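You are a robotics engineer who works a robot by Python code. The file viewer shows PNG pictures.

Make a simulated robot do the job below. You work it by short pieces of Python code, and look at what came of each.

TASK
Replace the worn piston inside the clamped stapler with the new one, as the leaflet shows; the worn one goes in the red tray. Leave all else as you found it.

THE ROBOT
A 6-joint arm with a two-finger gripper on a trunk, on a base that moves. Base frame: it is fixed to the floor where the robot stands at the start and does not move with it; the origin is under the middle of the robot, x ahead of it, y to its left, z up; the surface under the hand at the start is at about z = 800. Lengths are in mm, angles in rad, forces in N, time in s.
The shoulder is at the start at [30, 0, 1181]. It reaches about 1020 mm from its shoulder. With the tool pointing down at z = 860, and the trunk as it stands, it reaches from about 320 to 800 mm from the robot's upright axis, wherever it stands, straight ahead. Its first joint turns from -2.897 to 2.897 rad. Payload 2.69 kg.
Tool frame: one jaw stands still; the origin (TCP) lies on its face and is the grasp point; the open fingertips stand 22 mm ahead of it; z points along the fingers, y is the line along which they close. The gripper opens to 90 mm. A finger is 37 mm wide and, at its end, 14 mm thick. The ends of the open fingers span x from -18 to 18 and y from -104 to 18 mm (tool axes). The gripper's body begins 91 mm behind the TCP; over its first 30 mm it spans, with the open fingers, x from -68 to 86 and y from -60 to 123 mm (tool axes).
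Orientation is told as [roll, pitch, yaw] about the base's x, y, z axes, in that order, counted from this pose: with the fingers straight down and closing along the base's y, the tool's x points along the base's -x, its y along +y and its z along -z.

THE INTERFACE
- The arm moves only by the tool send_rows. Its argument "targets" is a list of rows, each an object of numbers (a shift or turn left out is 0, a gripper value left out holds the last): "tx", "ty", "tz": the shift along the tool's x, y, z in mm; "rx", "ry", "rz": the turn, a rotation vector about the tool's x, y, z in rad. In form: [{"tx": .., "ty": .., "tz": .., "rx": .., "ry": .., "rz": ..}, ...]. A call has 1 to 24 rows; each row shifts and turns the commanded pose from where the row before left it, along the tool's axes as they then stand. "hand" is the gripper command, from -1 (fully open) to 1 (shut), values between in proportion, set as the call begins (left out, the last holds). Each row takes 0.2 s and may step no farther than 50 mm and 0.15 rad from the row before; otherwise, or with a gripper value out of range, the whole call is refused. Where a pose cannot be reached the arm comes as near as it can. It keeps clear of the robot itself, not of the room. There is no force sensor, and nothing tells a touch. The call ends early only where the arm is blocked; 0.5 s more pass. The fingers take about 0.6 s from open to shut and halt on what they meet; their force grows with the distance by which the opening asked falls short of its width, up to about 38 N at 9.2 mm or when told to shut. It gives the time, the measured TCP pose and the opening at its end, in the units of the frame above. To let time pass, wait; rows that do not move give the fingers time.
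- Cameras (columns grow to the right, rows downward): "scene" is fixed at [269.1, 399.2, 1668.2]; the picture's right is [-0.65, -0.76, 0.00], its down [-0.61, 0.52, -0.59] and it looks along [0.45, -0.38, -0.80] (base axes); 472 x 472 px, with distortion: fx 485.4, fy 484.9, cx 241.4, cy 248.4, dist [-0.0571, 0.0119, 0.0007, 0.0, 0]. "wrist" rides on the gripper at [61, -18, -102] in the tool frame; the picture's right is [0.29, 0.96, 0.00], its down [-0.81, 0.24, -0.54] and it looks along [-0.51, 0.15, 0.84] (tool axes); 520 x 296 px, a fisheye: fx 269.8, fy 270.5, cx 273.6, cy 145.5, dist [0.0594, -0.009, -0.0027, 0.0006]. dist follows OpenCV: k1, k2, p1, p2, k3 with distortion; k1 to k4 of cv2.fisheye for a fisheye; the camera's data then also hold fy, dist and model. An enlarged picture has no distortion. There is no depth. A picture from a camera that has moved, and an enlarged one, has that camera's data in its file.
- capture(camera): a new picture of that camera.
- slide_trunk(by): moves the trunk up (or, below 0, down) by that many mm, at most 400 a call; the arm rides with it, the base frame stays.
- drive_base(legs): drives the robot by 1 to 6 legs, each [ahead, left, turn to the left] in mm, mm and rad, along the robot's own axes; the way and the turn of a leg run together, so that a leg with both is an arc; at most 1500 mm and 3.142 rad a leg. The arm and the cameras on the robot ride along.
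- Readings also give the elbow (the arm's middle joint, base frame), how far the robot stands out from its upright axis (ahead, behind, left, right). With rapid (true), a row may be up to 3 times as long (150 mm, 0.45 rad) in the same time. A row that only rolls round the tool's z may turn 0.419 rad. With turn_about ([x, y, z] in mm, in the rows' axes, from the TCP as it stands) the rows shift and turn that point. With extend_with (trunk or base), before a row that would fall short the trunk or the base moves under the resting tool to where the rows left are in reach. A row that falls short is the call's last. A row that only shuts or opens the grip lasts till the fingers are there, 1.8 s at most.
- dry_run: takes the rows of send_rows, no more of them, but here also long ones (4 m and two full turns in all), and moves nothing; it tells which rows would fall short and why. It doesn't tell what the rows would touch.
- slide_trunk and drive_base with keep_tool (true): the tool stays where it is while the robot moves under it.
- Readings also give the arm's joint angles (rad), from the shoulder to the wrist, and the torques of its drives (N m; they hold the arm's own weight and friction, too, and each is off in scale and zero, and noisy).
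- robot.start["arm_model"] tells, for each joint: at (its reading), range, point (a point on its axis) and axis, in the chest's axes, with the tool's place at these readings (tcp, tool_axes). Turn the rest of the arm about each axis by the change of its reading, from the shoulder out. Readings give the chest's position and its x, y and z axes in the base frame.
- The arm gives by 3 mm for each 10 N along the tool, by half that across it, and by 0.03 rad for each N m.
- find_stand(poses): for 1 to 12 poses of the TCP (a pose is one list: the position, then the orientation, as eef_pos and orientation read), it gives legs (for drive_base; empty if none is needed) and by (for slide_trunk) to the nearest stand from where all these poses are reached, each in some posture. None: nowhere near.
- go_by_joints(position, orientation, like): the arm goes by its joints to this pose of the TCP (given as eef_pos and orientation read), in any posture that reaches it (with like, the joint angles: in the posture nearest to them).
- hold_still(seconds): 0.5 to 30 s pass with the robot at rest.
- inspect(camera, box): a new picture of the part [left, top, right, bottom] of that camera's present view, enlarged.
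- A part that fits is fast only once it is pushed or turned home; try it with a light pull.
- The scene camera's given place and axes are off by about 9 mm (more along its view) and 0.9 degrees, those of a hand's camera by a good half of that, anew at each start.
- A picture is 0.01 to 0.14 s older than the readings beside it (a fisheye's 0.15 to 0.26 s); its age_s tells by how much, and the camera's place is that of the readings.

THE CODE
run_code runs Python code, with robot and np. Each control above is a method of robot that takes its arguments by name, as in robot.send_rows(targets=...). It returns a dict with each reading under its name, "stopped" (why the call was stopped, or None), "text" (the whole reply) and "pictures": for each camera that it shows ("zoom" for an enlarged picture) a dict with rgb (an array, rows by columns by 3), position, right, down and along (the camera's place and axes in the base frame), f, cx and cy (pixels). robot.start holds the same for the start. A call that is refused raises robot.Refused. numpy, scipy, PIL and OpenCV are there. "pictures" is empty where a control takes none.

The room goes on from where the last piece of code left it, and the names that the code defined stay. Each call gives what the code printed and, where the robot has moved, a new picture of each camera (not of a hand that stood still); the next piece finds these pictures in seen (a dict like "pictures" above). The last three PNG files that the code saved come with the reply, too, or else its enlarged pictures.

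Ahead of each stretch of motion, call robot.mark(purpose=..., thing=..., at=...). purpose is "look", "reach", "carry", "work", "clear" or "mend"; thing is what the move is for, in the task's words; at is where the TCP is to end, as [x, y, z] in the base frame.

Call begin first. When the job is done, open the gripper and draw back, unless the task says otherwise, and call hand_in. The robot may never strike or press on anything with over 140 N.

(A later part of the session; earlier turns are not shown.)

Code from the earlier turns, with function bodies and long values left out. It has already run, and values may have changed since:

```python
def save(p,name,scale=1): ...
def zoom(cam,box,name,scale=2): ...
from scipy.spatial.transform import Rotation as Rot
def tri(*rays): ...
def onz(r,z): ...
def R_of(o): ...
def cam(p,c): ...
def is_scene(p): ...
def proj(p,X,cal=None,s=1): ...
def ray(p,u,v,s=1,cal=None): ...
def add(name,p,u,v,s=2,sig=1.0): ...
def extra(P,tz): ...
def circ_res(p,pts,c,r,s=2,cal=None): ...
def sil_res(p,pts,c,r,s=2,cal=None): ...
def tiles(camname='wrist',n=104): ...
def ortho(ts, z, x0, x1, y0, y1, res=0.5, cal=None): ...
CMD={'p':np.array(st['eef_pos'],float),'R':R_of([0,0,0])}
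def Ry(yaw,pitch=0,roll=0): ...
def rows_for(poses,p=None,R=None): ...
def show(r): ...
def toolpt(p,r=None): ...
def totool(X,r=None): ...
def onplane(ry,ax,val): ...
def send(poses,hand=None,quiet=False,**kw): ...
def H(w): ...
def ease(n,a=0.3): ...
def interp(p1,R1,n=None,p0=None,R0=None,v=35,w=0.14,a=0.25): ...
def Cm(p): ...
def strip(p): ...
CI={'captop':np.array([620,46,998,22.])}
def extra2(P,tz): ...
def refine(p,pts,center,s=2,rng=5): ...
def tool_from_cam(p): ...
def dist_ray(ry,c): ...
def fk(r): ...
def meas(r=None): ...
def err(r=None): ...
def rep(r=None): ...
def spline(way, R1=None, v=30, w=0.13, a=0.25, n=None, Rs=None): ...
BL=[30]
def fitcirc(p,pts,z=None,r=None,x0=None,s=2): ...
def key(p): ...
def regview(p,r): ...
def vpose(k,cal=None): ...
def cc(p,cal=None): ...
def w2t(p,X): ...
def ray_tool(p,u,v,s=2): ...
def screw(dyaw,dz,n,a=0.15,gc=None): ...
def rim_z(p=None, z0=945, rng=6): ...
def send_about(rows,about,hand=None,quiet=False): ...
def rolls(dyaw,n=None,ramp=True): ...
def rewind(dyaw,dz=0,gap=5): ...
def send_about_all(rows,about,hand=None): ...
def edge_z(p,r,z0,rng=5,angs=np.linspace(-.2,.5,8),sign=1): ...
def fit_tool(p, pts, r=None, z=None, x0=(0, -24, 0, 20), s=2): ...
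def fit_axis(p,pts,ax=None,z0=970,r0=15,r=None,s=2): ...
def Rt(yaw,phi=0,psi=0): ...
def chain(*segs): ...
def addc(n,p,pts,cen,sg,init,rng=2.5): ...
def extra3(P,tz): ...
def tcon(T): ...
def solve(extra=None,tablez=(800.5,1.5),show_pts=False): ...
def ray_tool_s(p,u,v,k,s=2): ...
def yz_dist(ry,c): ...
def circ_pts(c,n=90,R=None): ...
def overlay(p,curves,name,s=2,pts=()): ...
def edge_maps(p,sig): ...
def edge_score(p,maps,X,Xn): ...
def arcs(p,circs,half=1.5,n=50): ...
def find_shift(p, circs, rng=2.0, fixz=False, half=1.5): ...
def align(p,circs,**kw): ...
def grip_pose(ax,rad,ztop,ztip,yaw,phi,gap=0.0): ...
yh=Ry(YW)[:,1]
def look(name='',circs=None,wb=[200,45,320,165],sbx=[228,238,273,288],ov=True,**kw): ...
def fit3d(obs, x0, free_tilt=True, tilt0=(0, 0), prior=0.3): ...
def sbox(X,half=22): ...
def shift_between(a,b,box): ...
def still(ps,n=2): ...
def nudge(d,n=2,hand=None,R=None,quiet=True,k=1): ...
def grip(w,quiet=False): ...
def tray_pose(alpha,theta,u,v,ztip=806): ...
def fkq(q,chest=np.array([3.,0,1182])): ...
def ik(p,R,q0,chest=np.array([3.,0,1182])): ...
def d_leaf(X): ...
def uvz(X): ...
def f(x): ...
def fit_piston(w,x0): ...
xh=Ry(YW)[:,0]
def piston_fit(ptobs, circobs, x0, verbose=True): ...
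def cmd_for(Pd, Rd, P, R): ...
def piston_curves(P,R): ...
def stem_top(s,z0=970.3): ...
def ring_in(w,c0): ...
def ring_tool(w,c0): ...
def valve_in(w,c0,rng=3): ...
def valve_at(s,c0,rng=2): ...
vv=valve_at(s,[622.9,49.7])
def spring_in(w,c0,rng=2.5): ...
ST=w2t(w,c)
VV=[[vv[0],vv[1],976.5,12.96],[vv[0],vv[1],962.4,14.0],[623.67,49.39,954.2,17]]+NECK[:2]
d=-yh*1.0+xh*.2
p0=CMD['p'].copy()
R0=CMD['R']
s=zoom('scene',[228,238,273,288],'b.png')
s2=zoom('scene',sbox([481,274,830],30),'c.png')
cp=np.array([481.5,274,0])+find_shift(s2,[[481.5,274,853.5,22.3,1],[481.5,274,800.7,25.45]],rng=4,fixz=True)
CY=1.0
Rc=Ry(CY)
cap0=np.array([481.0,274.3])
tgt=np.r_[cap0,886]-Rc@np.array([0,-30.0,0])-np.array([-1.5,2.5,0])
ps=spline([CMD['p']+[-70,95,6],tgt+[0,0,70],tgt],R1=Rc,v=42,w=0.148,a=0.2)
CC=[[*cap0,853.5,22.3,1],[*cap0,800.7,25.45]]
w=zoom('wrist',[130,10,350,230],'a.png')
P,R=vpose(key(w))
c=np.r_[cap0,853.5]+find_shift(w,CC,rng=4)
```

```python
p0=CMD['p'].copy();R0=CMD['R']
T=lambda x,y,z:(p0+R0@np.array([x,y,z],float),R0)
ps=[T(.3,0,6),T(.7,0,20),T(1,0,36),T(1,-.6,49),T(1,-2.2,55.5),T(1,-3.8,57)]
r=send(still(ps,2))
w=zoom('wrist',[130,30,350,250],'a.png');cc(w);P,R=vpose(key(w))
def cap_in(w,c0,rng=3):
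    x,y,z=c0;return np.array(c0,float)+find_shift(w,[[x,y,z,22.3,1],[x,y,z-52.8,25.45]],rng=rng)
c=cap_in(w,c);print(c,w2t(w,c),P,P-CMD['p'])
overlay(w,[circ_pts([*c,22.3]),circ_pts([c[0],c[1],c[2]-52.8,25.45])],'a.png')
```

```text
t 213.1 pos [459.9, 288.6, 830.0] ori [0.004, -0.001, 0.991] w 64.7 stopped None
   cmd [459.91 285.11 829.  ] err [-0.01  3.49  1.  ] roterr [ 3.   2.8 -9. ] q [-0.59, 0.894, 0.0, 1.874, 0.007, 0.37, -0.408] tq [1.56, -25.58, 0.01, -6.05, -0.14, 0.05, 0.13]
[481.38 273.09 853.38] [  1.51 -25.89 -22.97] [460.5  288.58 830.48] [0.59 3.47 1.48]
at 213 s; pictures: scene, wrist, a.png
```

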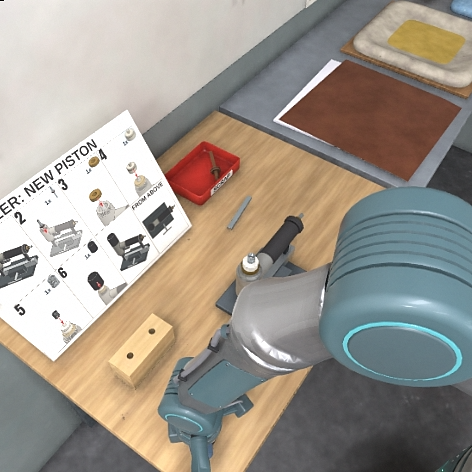

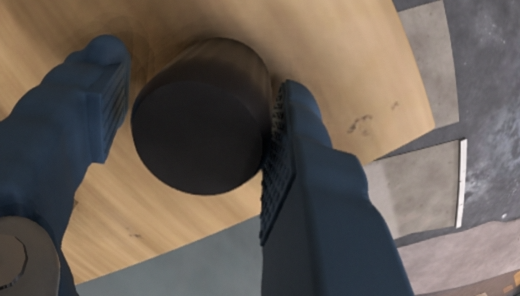

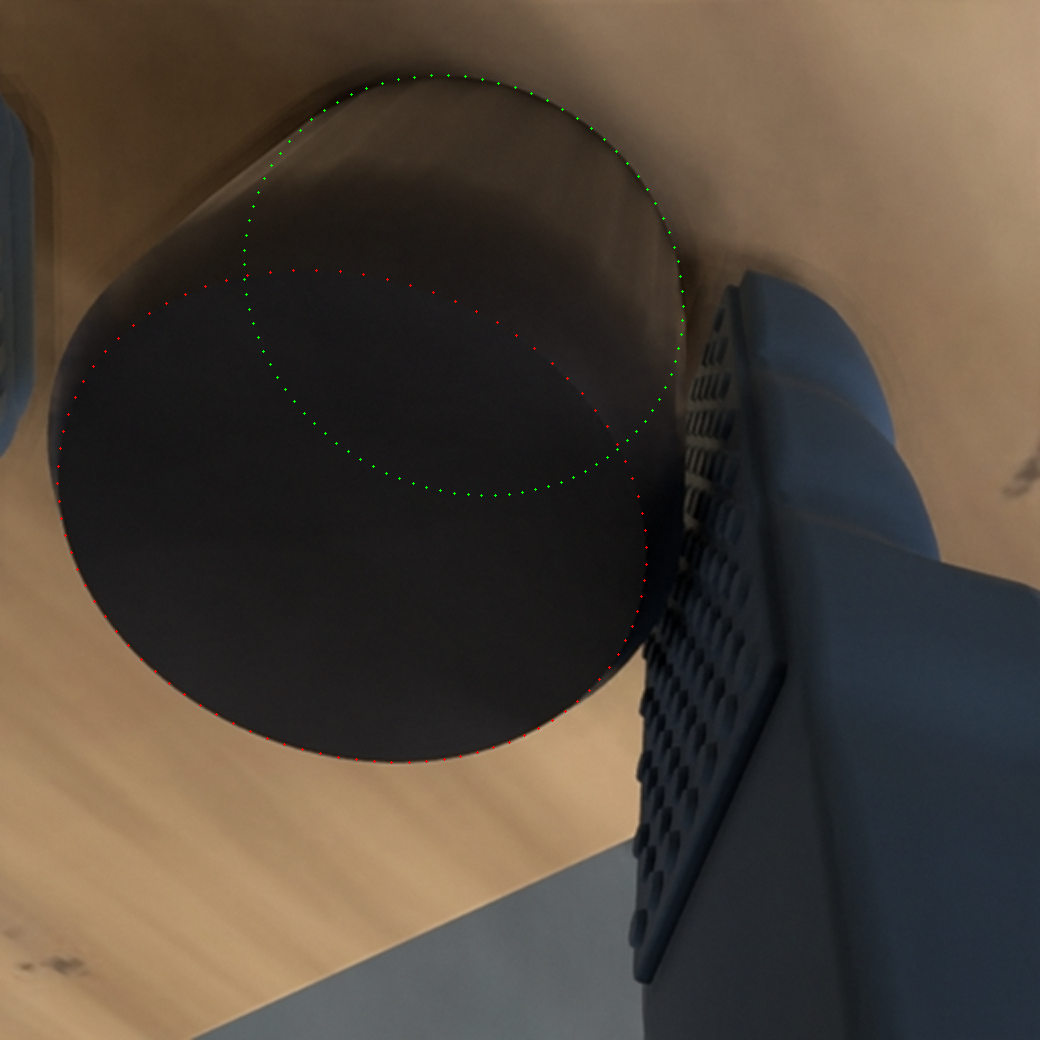

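```python
p0=CMD['p'].copy();R0=CMD['R']
r=send([T(.7,-.6,0)]*4,hand=1)
w=zoom('wrist',[130,30,350,250],'a.png');cc(w);P,R=vpose(key(w))
c=cap_in(w,P+R@np.array([0.9,-23.9,-23]));CT=w2t(w,c);print(c,CT,P,P-CMD['p'])
overlay(w,[circ_pts([*c,22.3]),circ_pts([c[0],c[1],c[2]-52.8,25.45])],'a.png')
```

```text
t 214.5 pos [460.7, 286.9, 830.7] ori [0.002, -0.001, 0.993] w 47.9 stopped None
   cmd [460.04 284.2  829.  ] err [0.66 2.7  1.7 ] roterr [ 1.9  1.1 -7. ] q [-0.588, 0.894, 0.0, 1.876, 0.003, 0.37, -0.408] tq [1.4, -24.52, -0.16, -5.98, -0.05, 0.13, 0.09]
[480.35 273.72 853.95] [  0.87 -23.39 -22.98] [461.24 287.28 831.01] [1.2  3.07 2.01]
at 215 s; pictures: scene, wrist, a.png
```

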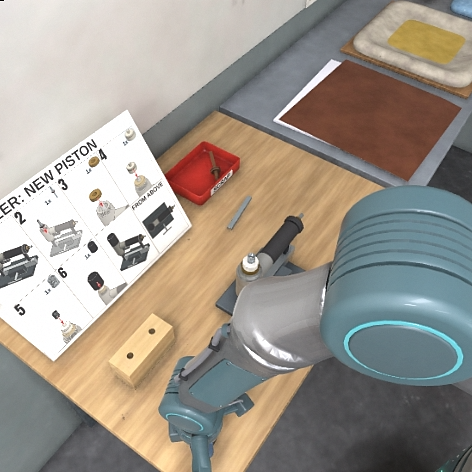

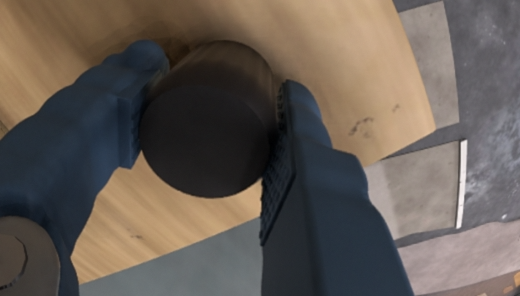

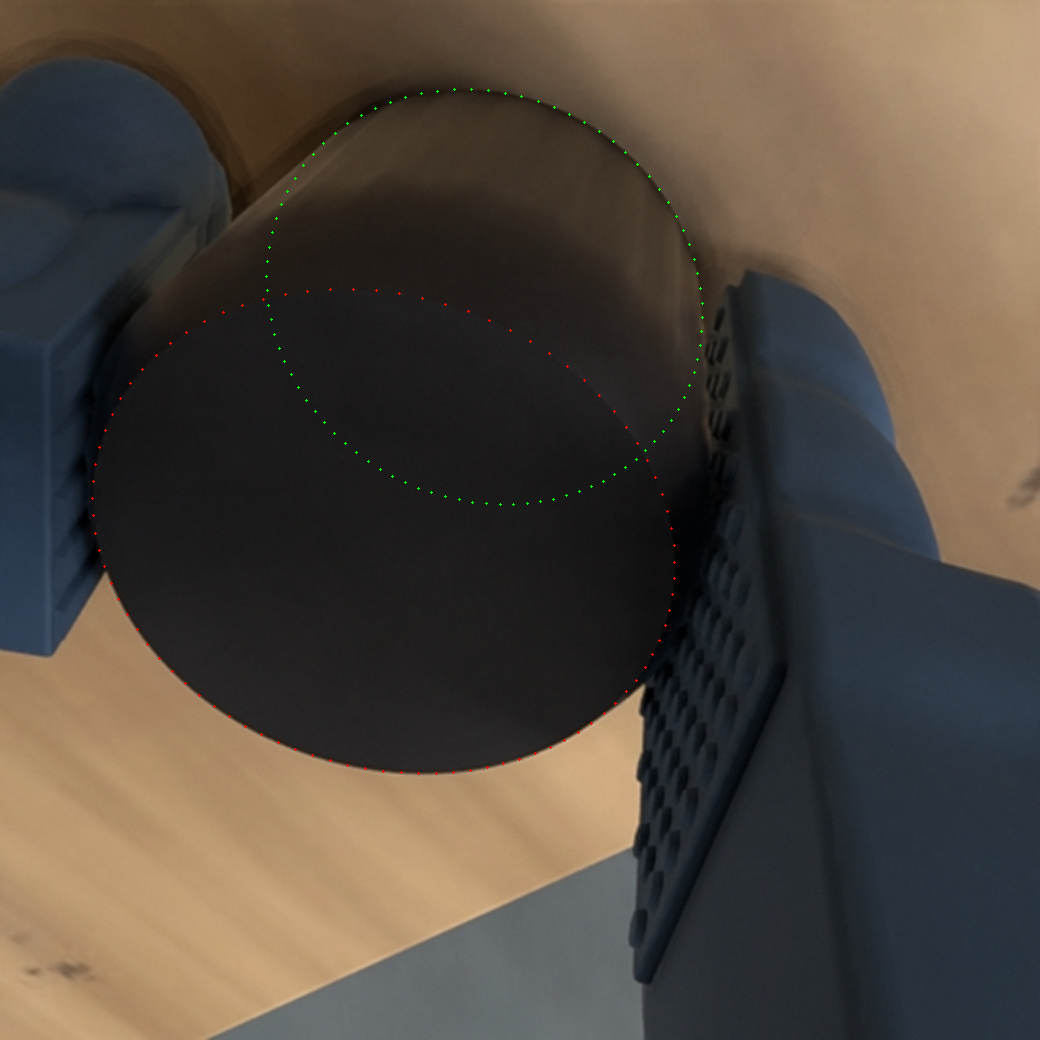

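```python
R1=Ry(2.8);GC=np.array([0.87,-23.4,0.])
tgt=np.r_[625.0,49.4,980+29.8-1]-R1@GC;print(tgt)
robot.mark(purpose='carry',thing='cap',at=[float(x) for x in np.r_[tgt[:2],980]])
BL[0]=50
p0=CMD['p'].copy()
ps=spline([p0+[0,0,80],np.r_[tgt[:2]+[-62,98],1046],np.r_[tgt[:2],1055],tgt],R1=R1,v=40,w=0.148,a=0.2,Rs=(0.04,0.9))
print(len(ps),[np.round(p[0]+p[1]@(GC+[0,0,29.8])).tolist() for p in ps])
print(robot.dry_run(targets=rows_for(ps))['text'])
```

```text
[ 616.34   27.64 1008.8 ]
18 [[479.0, 271.0, 804.0], [479.0, 271.0, 817.0], [480.0, 273.0, 839.0], [485.0, 271.0, 869.0], [494.0, 260.0, 895.0], [507.0, 242.0, 914.0], [520.0, 224.0, 933.0], [533.0, 205.0, 952.0], [545.0, 187.0, 970.0], [556.0, 168.0, 989.0], [568.0, 148.0, 1005.0], [582.0, 125.0, 1015.0], [596.0, 101.0, 1020.0], [610.0, 76.0, 1023.0], [623.0, 53.0, 1017.0], [625.0, 49.0, 996.0], [625.0, 49.0, 983.0], [625.0, 49.0, 979.0]]
every row is in reach
at 215 s; pictures: scene, wrist
```

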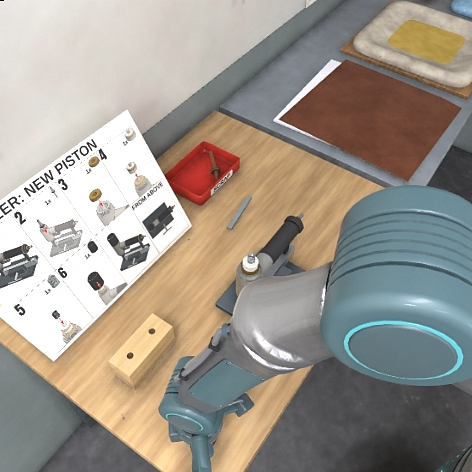

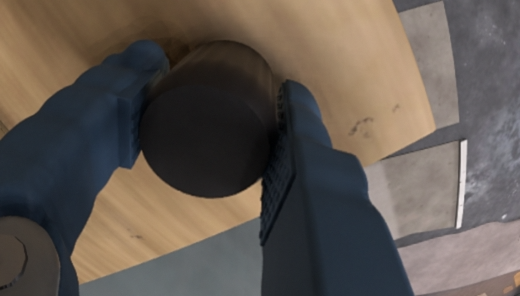

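```python
r=send(still(ps,2))
w=zoom('wrist',[130,10,350,230],'a.png');cc(w);P,R=vpose(key(w))
s=zoom('scene',[220,225,285,300],'b.png')
c=cap_in(w,P+R@CT);print(c,w2t(w,c),P,P-CMD['p'])
overlay(w,[circ_pts([*c,22.3]),circ_pts([c[0],c[1],c[2]-52.8,25.45]),circ_pts(CI['necktop']),circ_pts(CI['bodytop'])],'a.png')
overlay(s,[circ_pts([*c,22.3],40),circ_pts([c[0],c[1],c[2]-52.8,25.45],40)],'b.png')
```

```text
t 218.8 pos [614.5, 29.7, 1009.4] ori [0.0, -0.001, 2.793] w 47.9 stopped None
   cmd [ 616.34   27.64 1008.8 ] err [-1.84  2.06  0.6 ] roterr [ 0.3  0.9 -7. ] q [-0.051, 0.663, 0.0, 1.66, 0.0, 0.815, -2.744] tq [1.33, -24.55, 0.07, -9.76, -0.14, 0.2, 0.08]
[ 623.79   51.74 1032.84] [  0.9  -23.37 -23.04] [ 614.93   30.1  1009.8 ] [-1.41  2.46  1.  ]
at 219 s; pictures: scene, wrist, a.png, b.png
```

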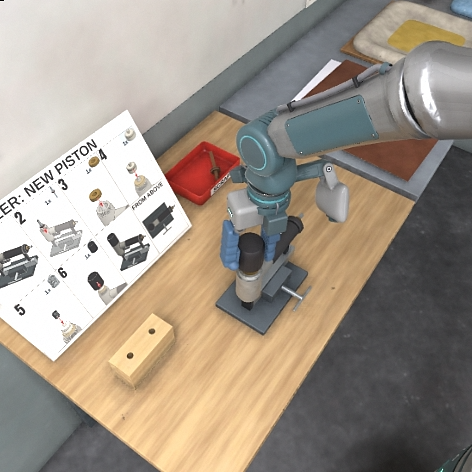

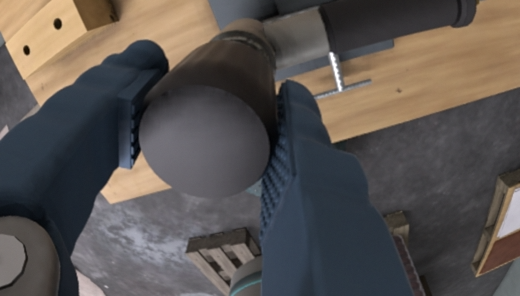

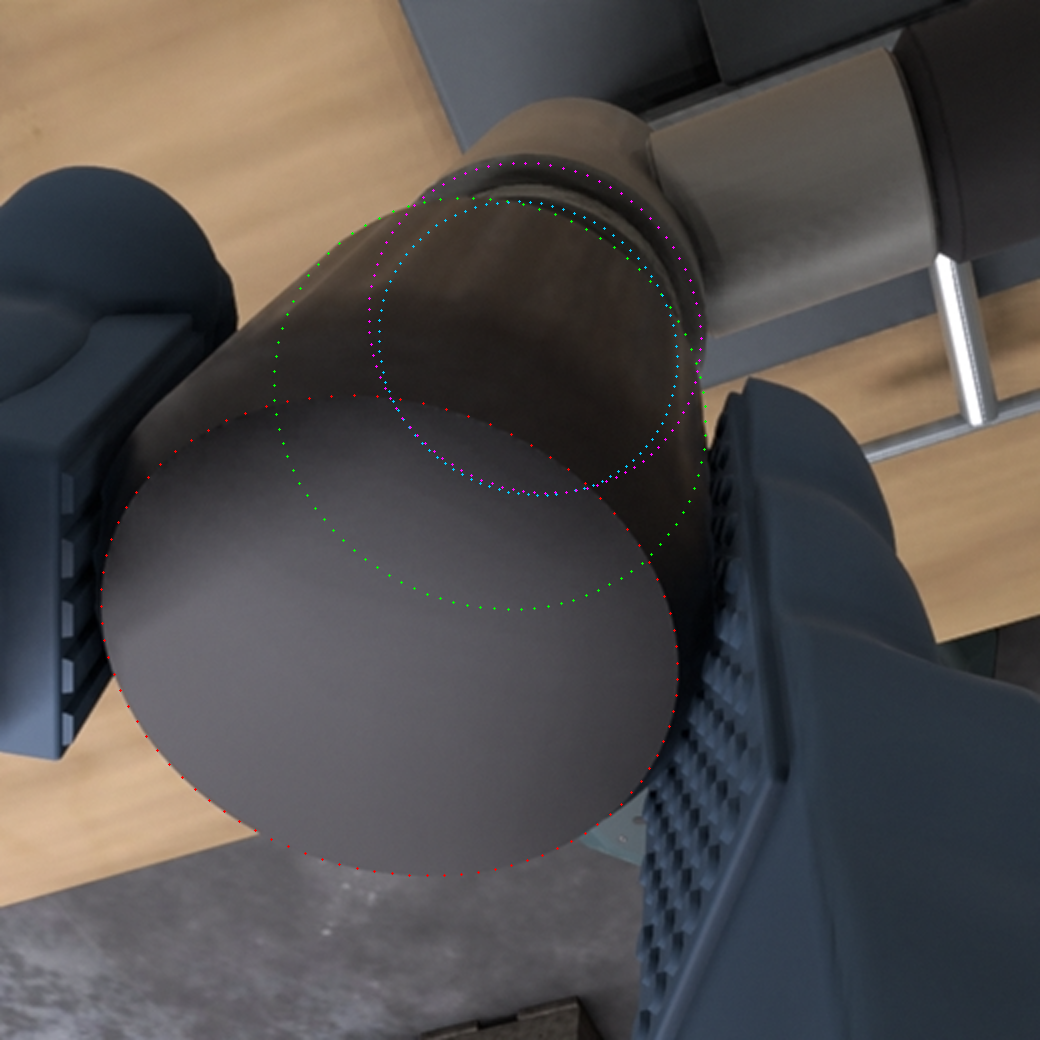

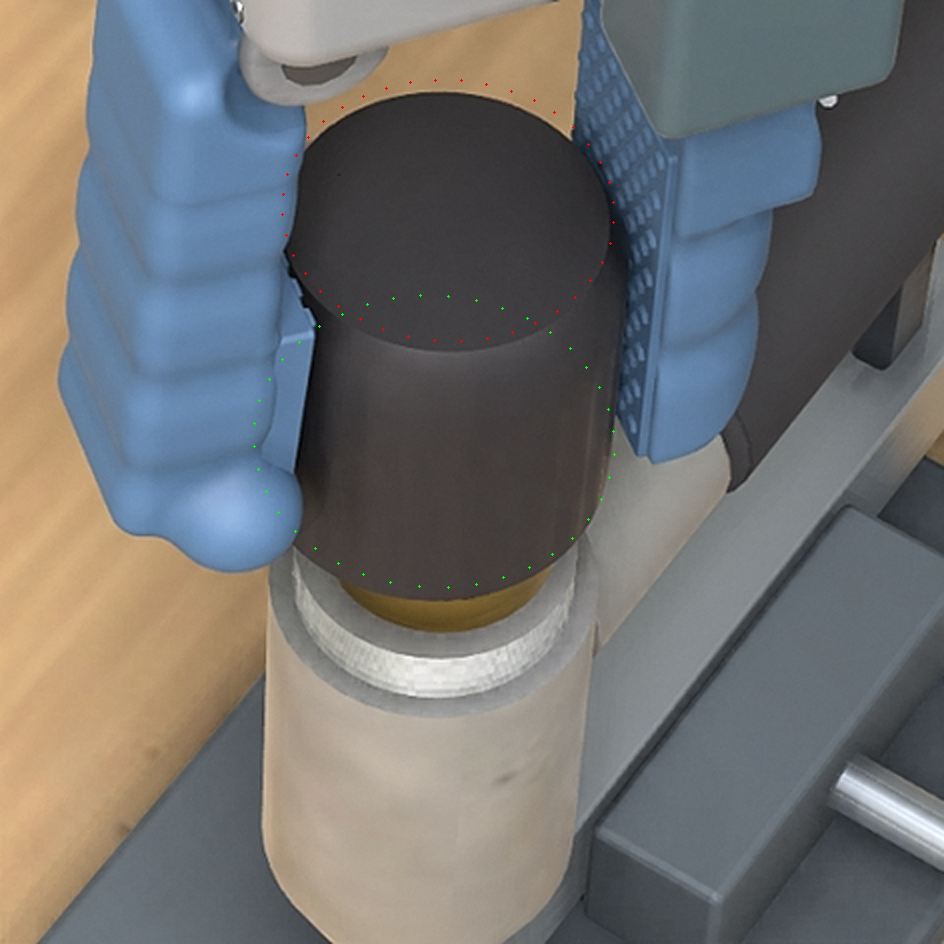

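```python
def capscene(s,c0,rng=3,fixz=True):
    x,y,z=c0;return np.array(c0,float)+find_shift(s,[[x,y,z,22.3,1],[x,y,z-52.8,25.45]],rng=rng,fixz=fixz)
cs=capscene(s,c);print('scene',cs)
w=zoom('wrist',[195,15,285,105],'a.png');cc(w)
d=find_shift(w,[CI['bodytop'],[623.45,50.45,945.4,20.6],CI['necktop']],rng=3,fixz=True);print('stapler seems shifted by',d,'cap really at',c-d)
overlay(w,[circ_pts(CI['necktop']+np.r_[d,0]),circ_pts(CI['bodytop']+np.r_[d,0]),circ_pts(np.array([623.45,50.45,945.4,20.6])+np.r_[d,0])],'a.png')
overlay(s,[circ_pts([*cs,22.3],40),circ_pts([cs[0],cs[1],cs[2]-52.8,25.45],40),circ_pts(CI['necktop'],40),circ_pts(CI['bodytop'],40)],'b.png')
```

```text
scene [ 622.58   53.5  1032.84]
stapler seems shifted by [ 0.56 -0.77  0.  ] cap really at [ 623.22   52.52 1032.84]
at 219 s; pictures: a.png, b.png
```

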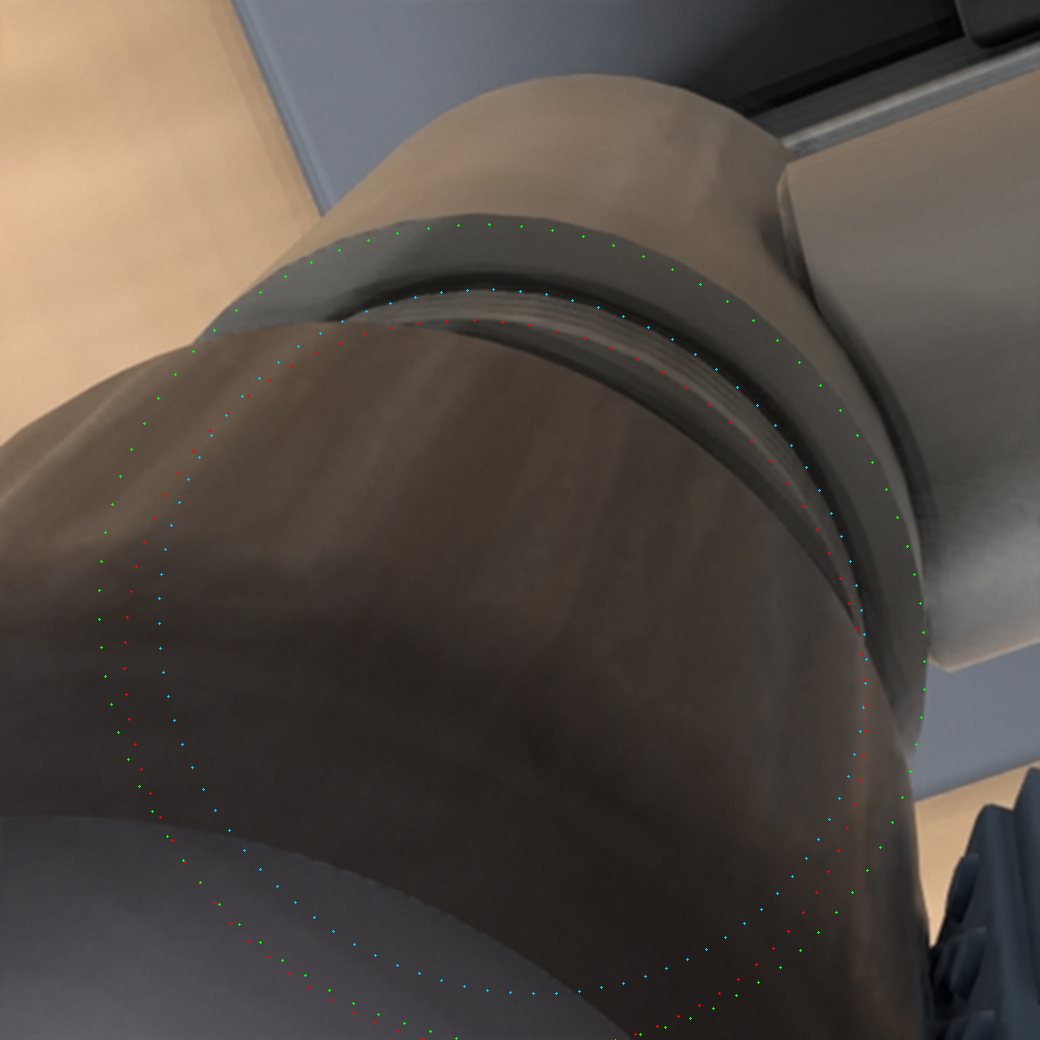

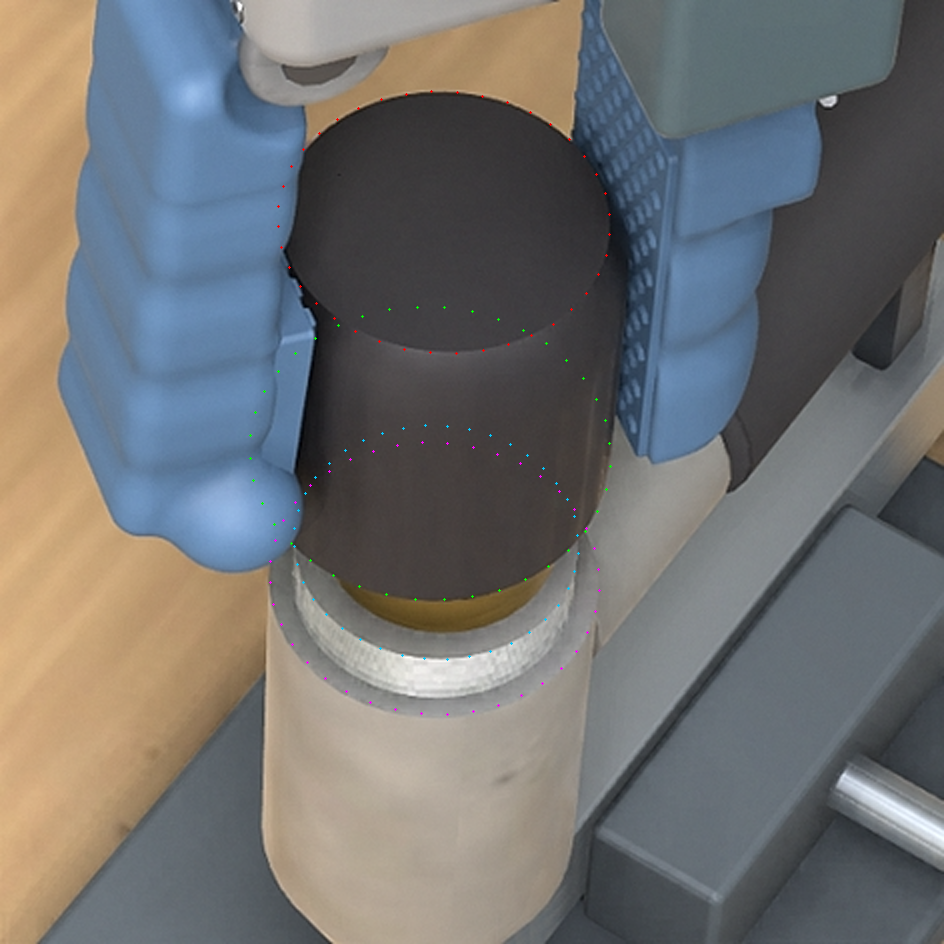

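```python
p0=CMD['p'].copy();R0=CMD['R'];d=np.array([0.7,-2.5,0])
ps=[(p0+d*.6+[0,0,-1.5],R0)]+[(p0+d+[0,0,-z],R0) for z in (5,10,15,19.5,22.5)]
r=send(still(ps,2))
w=zoom('wrist',[130,10,350,230],'a.png');cc(w);P,R=vpose(key(w))
s=zoom('scene',[220,225,285,300],'b.png')
c=cap_in(w,P+R@CT);print(c,w2t(w,c),P,P-CMD['p'])
cs=capscene(s,c);print('scene',cs)
overlay(w,[circ_pts([*c,22.3]),circ_pts([c[0],c[1],c[2]-52.8,25.45]),circ_pts(CI['bodytop'])],'a.png')
overlay(s,[circ_pts([*cs,22.3],40),circ_pts([cs[0],cs[1],cs[2]-52.8,25.45],40),circ_pts(CI['necktop'],40),circ_pts(CI['bodytop'],40)],'b.png')
```

```text
t 220.5 pos [614.1, 27.1, 987.3] ori [0.0, -0.001, 2.793] w 47.9 stopped None
   cmd [617.04  25.14 986.3 ] err [-2.94  1.96  1.  ] roterr [ 0.3  0.9 -7. ] q [-0.047, 0.696, 0.0, 1.67, 0.0, 0.773, -2.749] tq [1.49, -25.69, 0.03, -9.45, -0.11, 0.18, 0.04]
[ 623.09   49.58 1010.86] [  0.94 -23.34 -23.13] [614.2   27.99 987.72] [-2.84  2.85  1.42]
scene [ 622.45   51.08 1010.86]
at 221 s; pictures: scene, wrist, a.png, b.png
```

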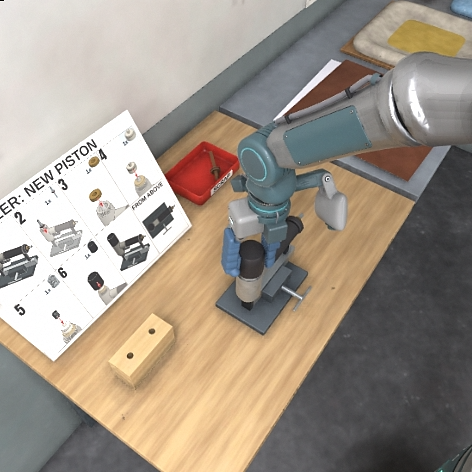

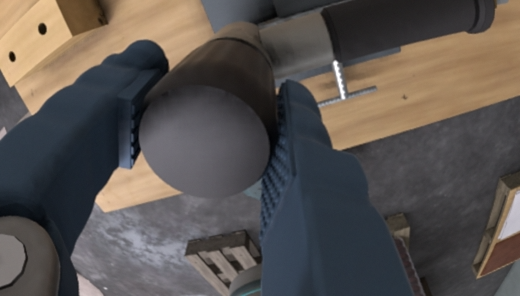

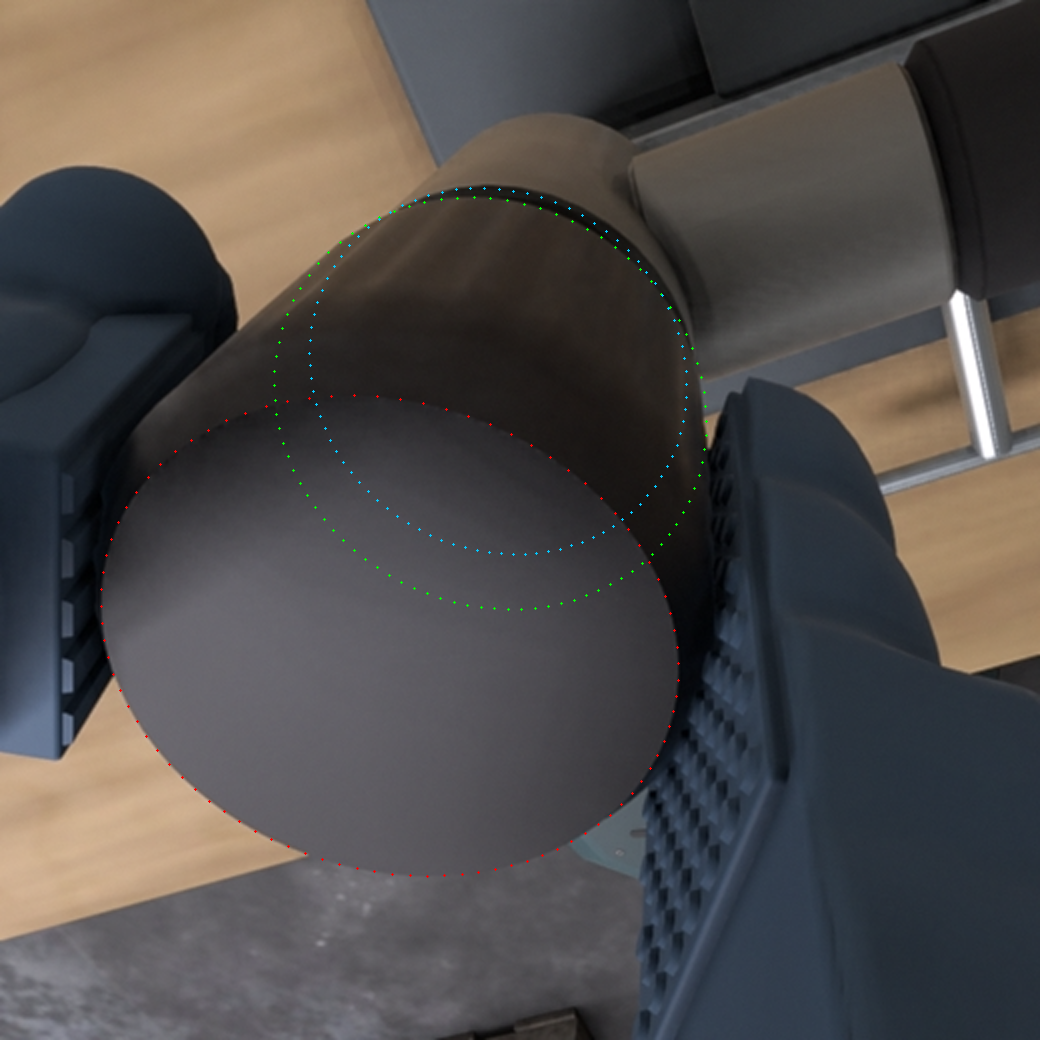

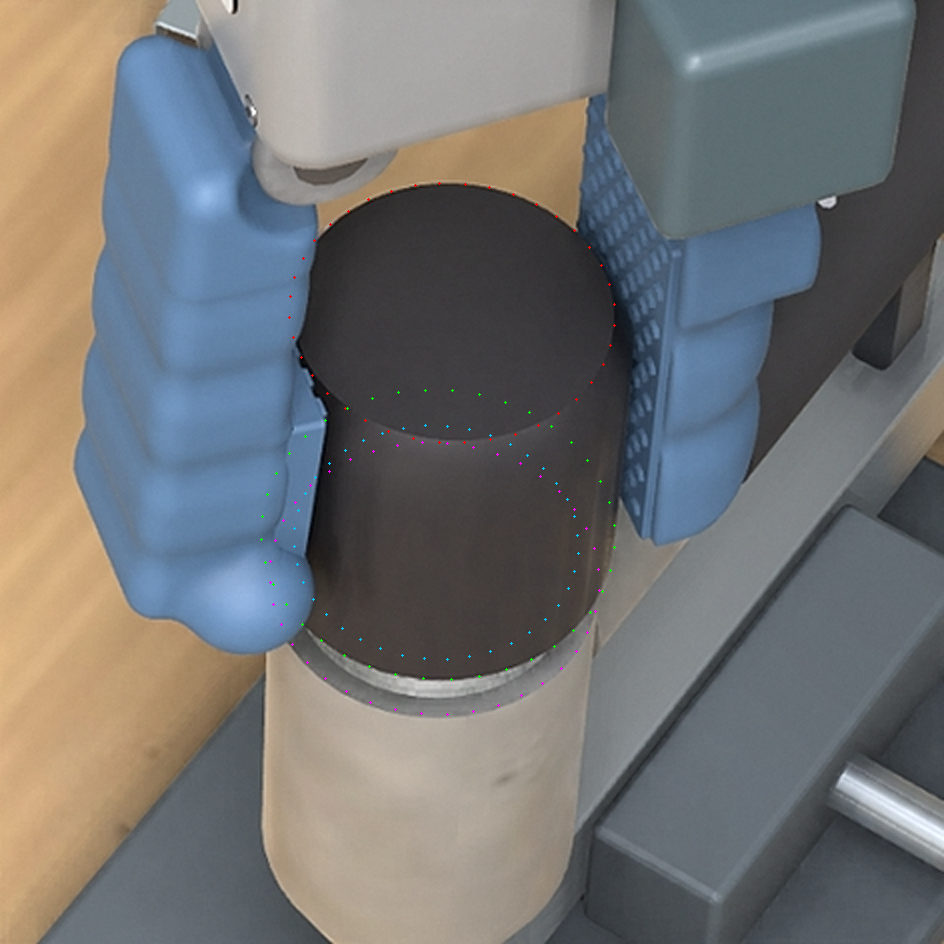

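```python
p0=CMD['p'].copy();R0=CMD['R'];d=np.array([0.7,-0.3,0])
ps=[(p0+d*.7+[0,0,-1.2],R0)]+[(p0+d+[0,0,-z],R0) for z in (3,5,7,8.5,9.2)]
r=send(still(ps,2))
def capstate(name='b.png'):
    s=zoom('scene',[225,235,275,315],name);w=robot.inspect(camera='wrist',box=[130,10,350,230])['pictures']['zoom'];cc(w);P,R=vpose(key(w))
    c=cap_in(w,P+R@CT);t=w2t(w,c)
    print('   cap by wrist',c,'in tool',t,'err',P-CMD['p'],'rot',Rot.from_matrix(R@CMD['R'].T).as_rotvec()*1000)
    print('   top',edge_z(s,22.33,c[2]),'rim',rim_z(s,c[2]-52.8,4))
    return s,w,c,t
s,w,c,t=capstate();print(capscene(s,c))
```

```text
t 222.2 pos [616.5, 26.8, 984.9] ori [-0.004, -0.005, 2.793] w 47.9 stopped None
   cmd [617.74  24.84 977.1 ] err [-1.24  1.96  7.8 ] roterr [ 5.5  3.4 -7. ] q [-0.044, 0.71, 0.0, 1.653, 0.009, 0.78, -2.758] tq [1.87, -16.36, -0.11, -6.64, -0.32, -0.89, 0.09]
   cap by wrist [ 625.33   48.81 1008.53] in tool [  0.97 -23.33 -23.18] err [-1.35  2.52  8.14] rot [ 6.44  2.78 -6.53]
   top [1010.03 1010.13 1010.18 1010.23 1010.43 1010.53 1010.63 1010.88] rim [955.63 955.68 955.78 955.98 956.13 956.38 956.53 956.53 956.73 956.88 957.13]
[ 624.41   50.94 1008.53]
at 222 s; pictures: scene, wrist, b.png
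```

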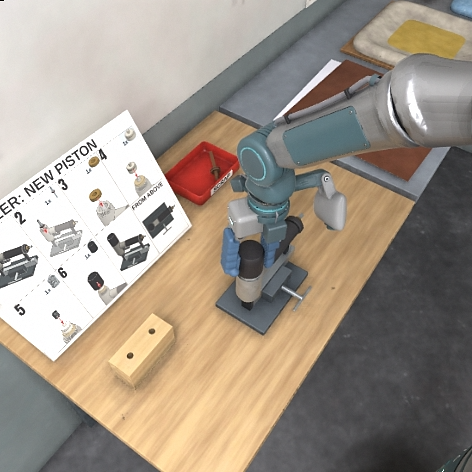

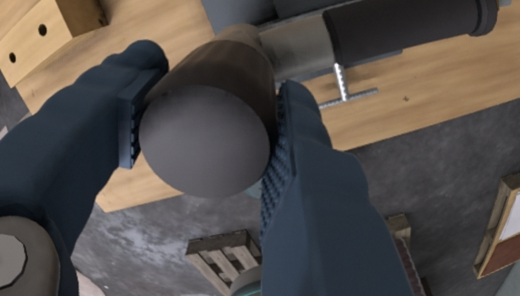

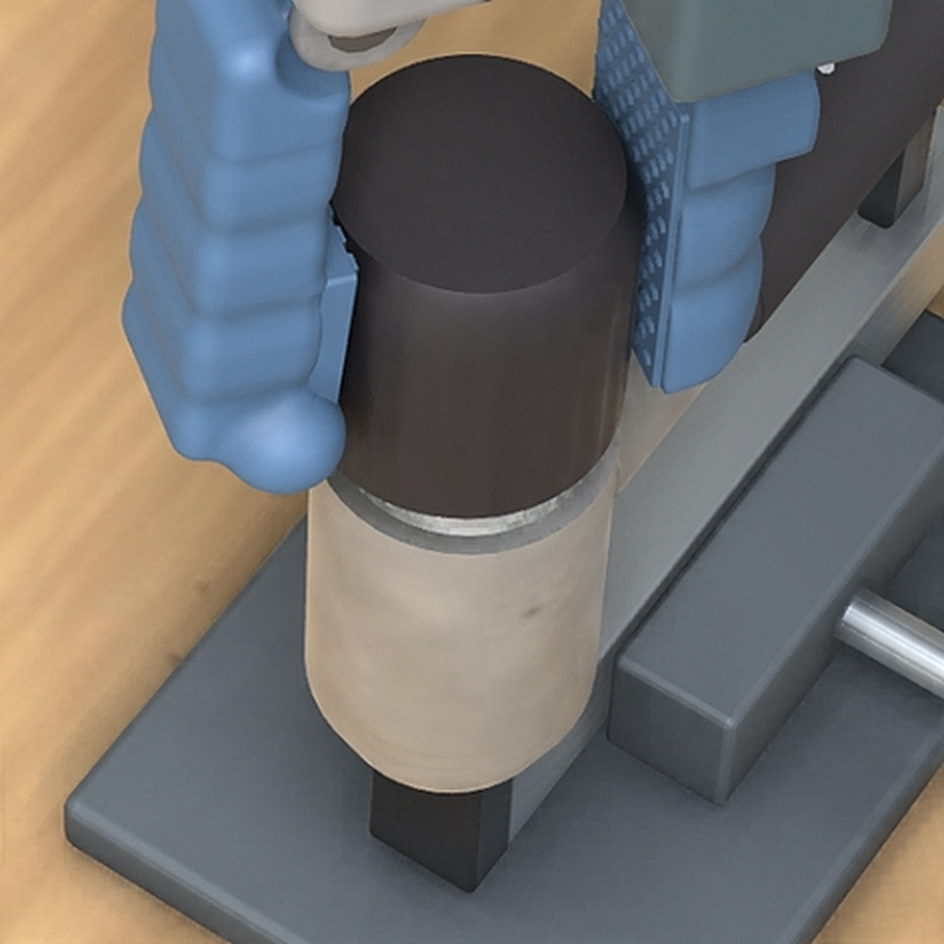

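```python
p0=CMD['p'].copy();R0=CMD['R'];d=np.array([-1.6,0.6,0])
ps=[(p0+[0,0,4.5],R0),(p0+d*.5+[0,0,5.3],R0),(p0+d+[0,0,5.0],R0),(p0+d+[0,0,3.5],R0),(p0+d+[0,0,2.2],R0)]
r=send(still(ps,2))
s,w,c,t=capstate();print(capscene(s,c))
```

```text
t 223.7 pos [616.4, 26.7, 985.0] ori [-0.007, 0.002, 2.794] w 47.9 stopped None
   cmd [616.14  25.44 979.3 ] err [0.26 1.26 5.7 ] roterr [ 5.9 -4.2 -6. ] q [-0.045, 0.702, 0.0, 1.667, 0.005, 0.768, -2.752] tq [1.37, -18.37, -0.05, -5.32, -0.11, 0.66, 0.01]
   cap by wrist [ 625.1    48.84 1008.9 ] in tool [  1.05 -23.43 -23.14] err [0.08 1.84 6.32] rot [ 4.6  -4.22 -6.31]
   top [1009.9  1009.8  1009.9  1009.95 1010.   1010.25 1010.25 1010.35] rim [955.9  955.85 956.05 956.15 956.3  956.5  956.6  956.75 956.7  957.   957.25]
[ 624.21   50.82 1008.9 ]
at 224 s; pictures: scene, wrist, b.png
```

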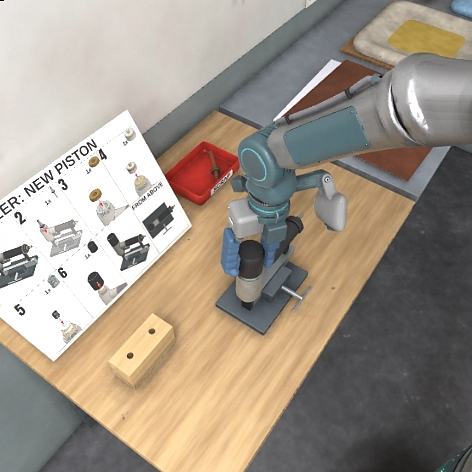

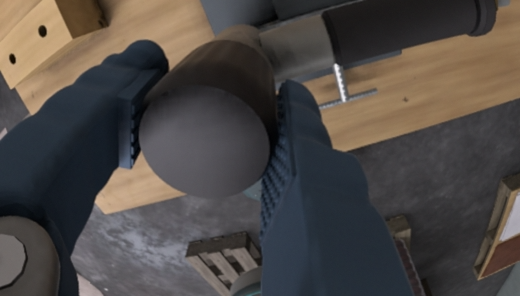

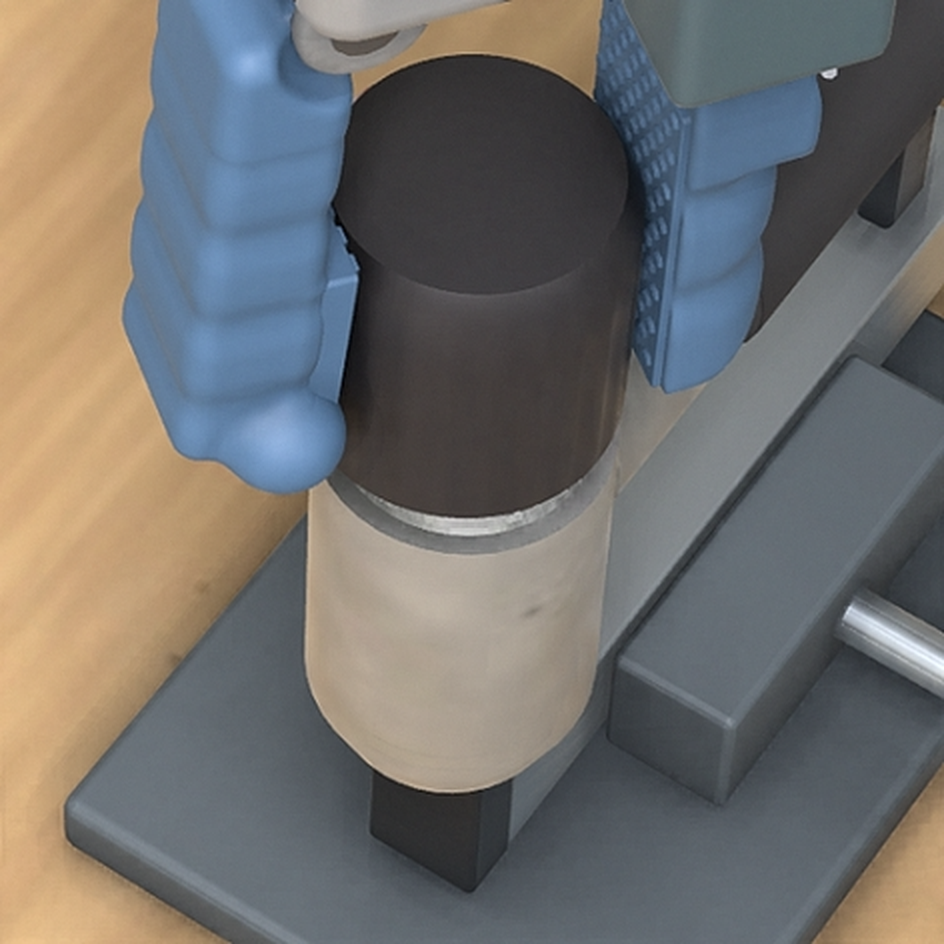

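```python
p0=CMD['p'].copy();R0=CMD['R']
ps=[(p0+[0,0,3],R0),(p0+[0,0,5.5],R0),(p0+[0,0,6.0],R0)]
r=send(still(ps,2))
s,w,c,t=capstate();print(capscene(s,c))
```

```text
t 224.8 pos [615.1, 27.0, 986.5] ori [0.0, 0.001, 2.795] w 47.9 stopped None
   cmd [616.14  25.44 985.3 ] err [-1.04  1.56  1.2 ] roterr [-0.3 -0.9 -5. ] q [-0.047, 0.698, 0.0, 1.67, 0.0, 0.77, -2.749] tq [1.32, -25.67, -0.09, -9.32, -0.04, 0.1, 0.04]
   cap by wrist [ 623.87   49.39 1009.15] in tool [  0.93 -23.38 -23.03] err [-1.13  2.3   0.82] rot [ 0.58  0.66 -6.2 ]
   top [1008.8  1008.75 1008.65 1008.6  1008.45 1008.4  1008.35 1008.4 ] rim [955.3  955.15 955.1  955.15 955.05 954.95 954.95 954.85 954.75 954.75 954.85]
[ 622.62   50.85 1009.15]
at 225 s; pictures: scene, wrist, b.png
```

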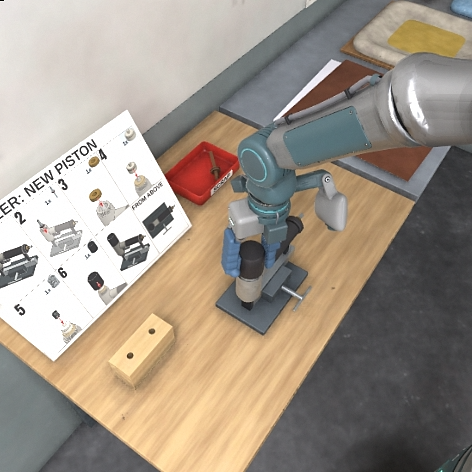

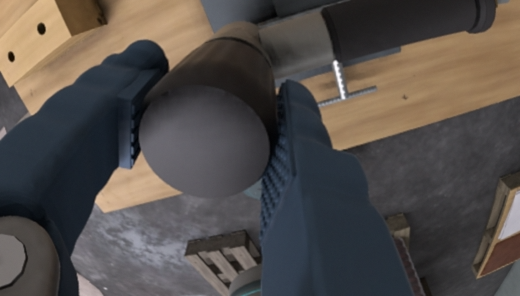

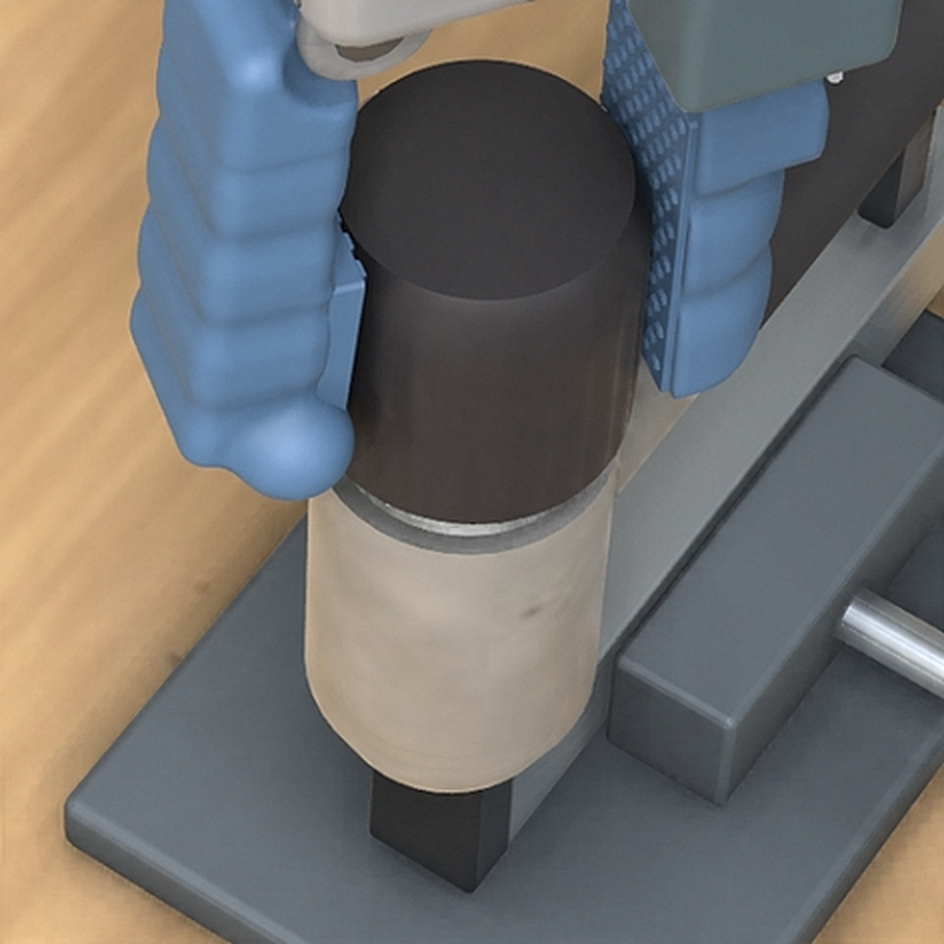

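```python
p0=CMD['p'].copy();R0=CMD['R']
ps=[(p0+[0.1,0,-z],R0) for z in (2,4.2,6,7)]
r=send(still(ps,2))
s,w,c,t=capstate();print(capscene(s,c))
```

```text
t 226.1 pos [614.5, 26.9, 980.6] ori [0.004, 0.001, 2.795] w 47.9 stopped None
   cmd [616.24  25.44 978.3 ] err [-1.74  1.46  2.3 ] roterr [-4.1  0.4 -5. ] q [-0.049, 0.709, 0.0, 1.665, -0.005, 0.766, -2.744] tq [1.55, -21.66, -0.08, -8.2, 0.47, -0.19, -0.18]
   cap by wrist [ 623.03   49.27 1004.69] in tool [  0.88 -23.34 -23.03] err [-2.01  2.1   3.44] rot [-3.39  0.94 -5.51]
   top [1004.89 1004.84 1004.89 1004.79 1004.94 1004.89 1004.99 1004.99] rim [951.29 951.29 951.24 951.29 951.14 951.19 951.24 951.34 951.29 951.39 951.34]
[ 623.32   50.78 1004.69]
at 226 s; pictures: scene, wrist, b.png
```

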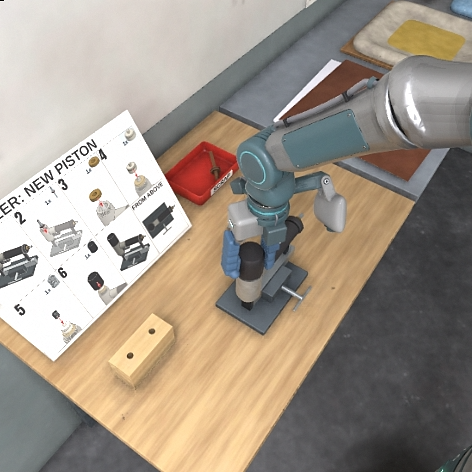

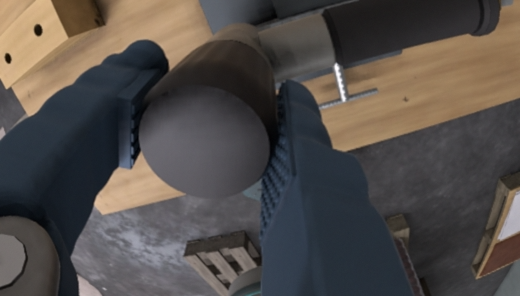

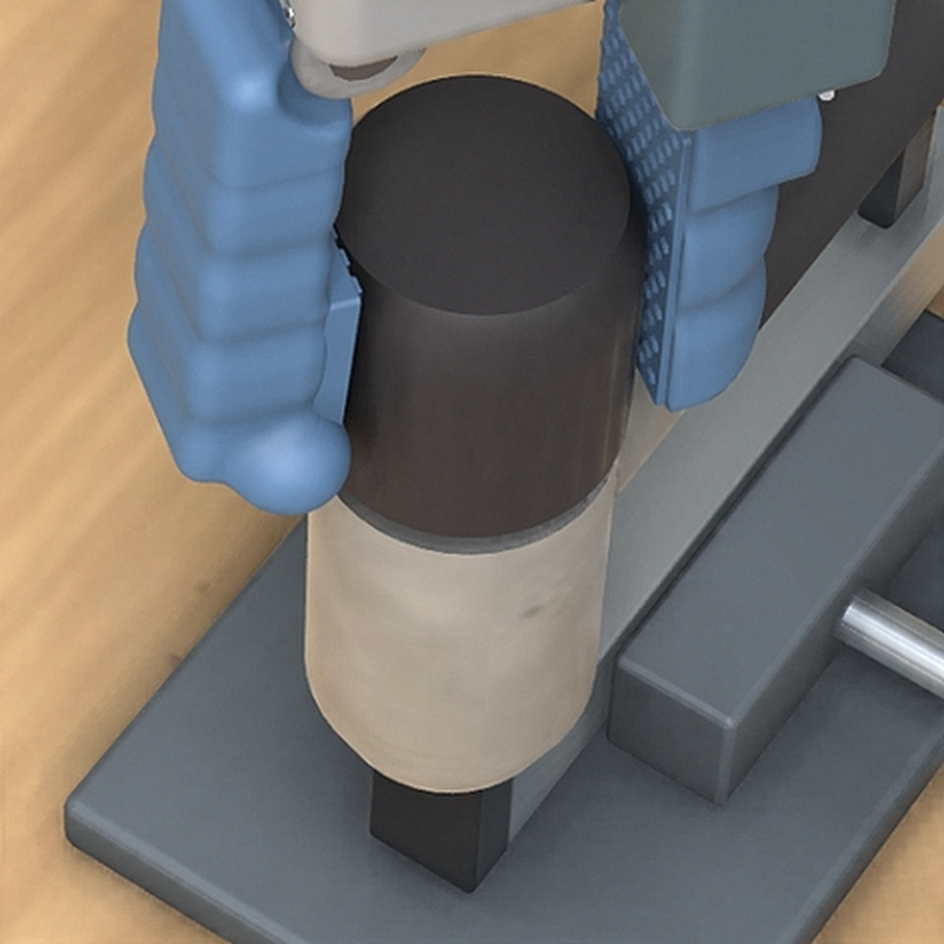

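```python
robot.mark(purpose='work',thing='cap',at=[633.6,26.5,979.0])
def screw2(dyaw,dz,n,cxy,a=0.1):
    c=CMD['p']+CMD['R']@GC;d=np.r_[np.asarray(cxy)-c[:2],dz];out=[]
    for s_ in ease(n,a):
        R=Rot.from_rotvec([0,0,dyaw*s_]).as_matrix()@CMD['R'];out.append((c+d*s_-R@GC,R))
    return out
ps=screw2(-2.8,-0.9,21,[625.3,48.5])
print(max(np.linalg.norm([q['rx'],q['ry'],q['rz']]) for q in rows_for(ps)))
r=send(ps)
s=zoom('scene',[225,235,275,315],'b.png');print(edge_z(s,22.33,1003.5),rim_z(s,950,4))
```

```text
0.14811083123425695
t 230.6 pos [625.1, 72.5, 979.8] ori [0.006, 0.003, -0.007] w 47.9 stopped None
   cmd [626.17  71.9  977.4 ] err [-1.07  0.6   2.4 ] roterr [ 6.  3. -7.] q [-0.12, 0.733, 0.0, 1.618, 0.007, 0.789, 0.124] tq [-1.71, -26.53, 0.06, -9.46, 0.55, 0.13, 0.53]
[1004.   1003.85 1003.9  1003.9  1003.95 1003.95 1004.1  1004.  ] [949.4  946.   946.8  946.65 946.65 946.65 946.6  946.6  946.9  946.9  947.05]
at 231 s; pictures: scene, wrist, b.png
```

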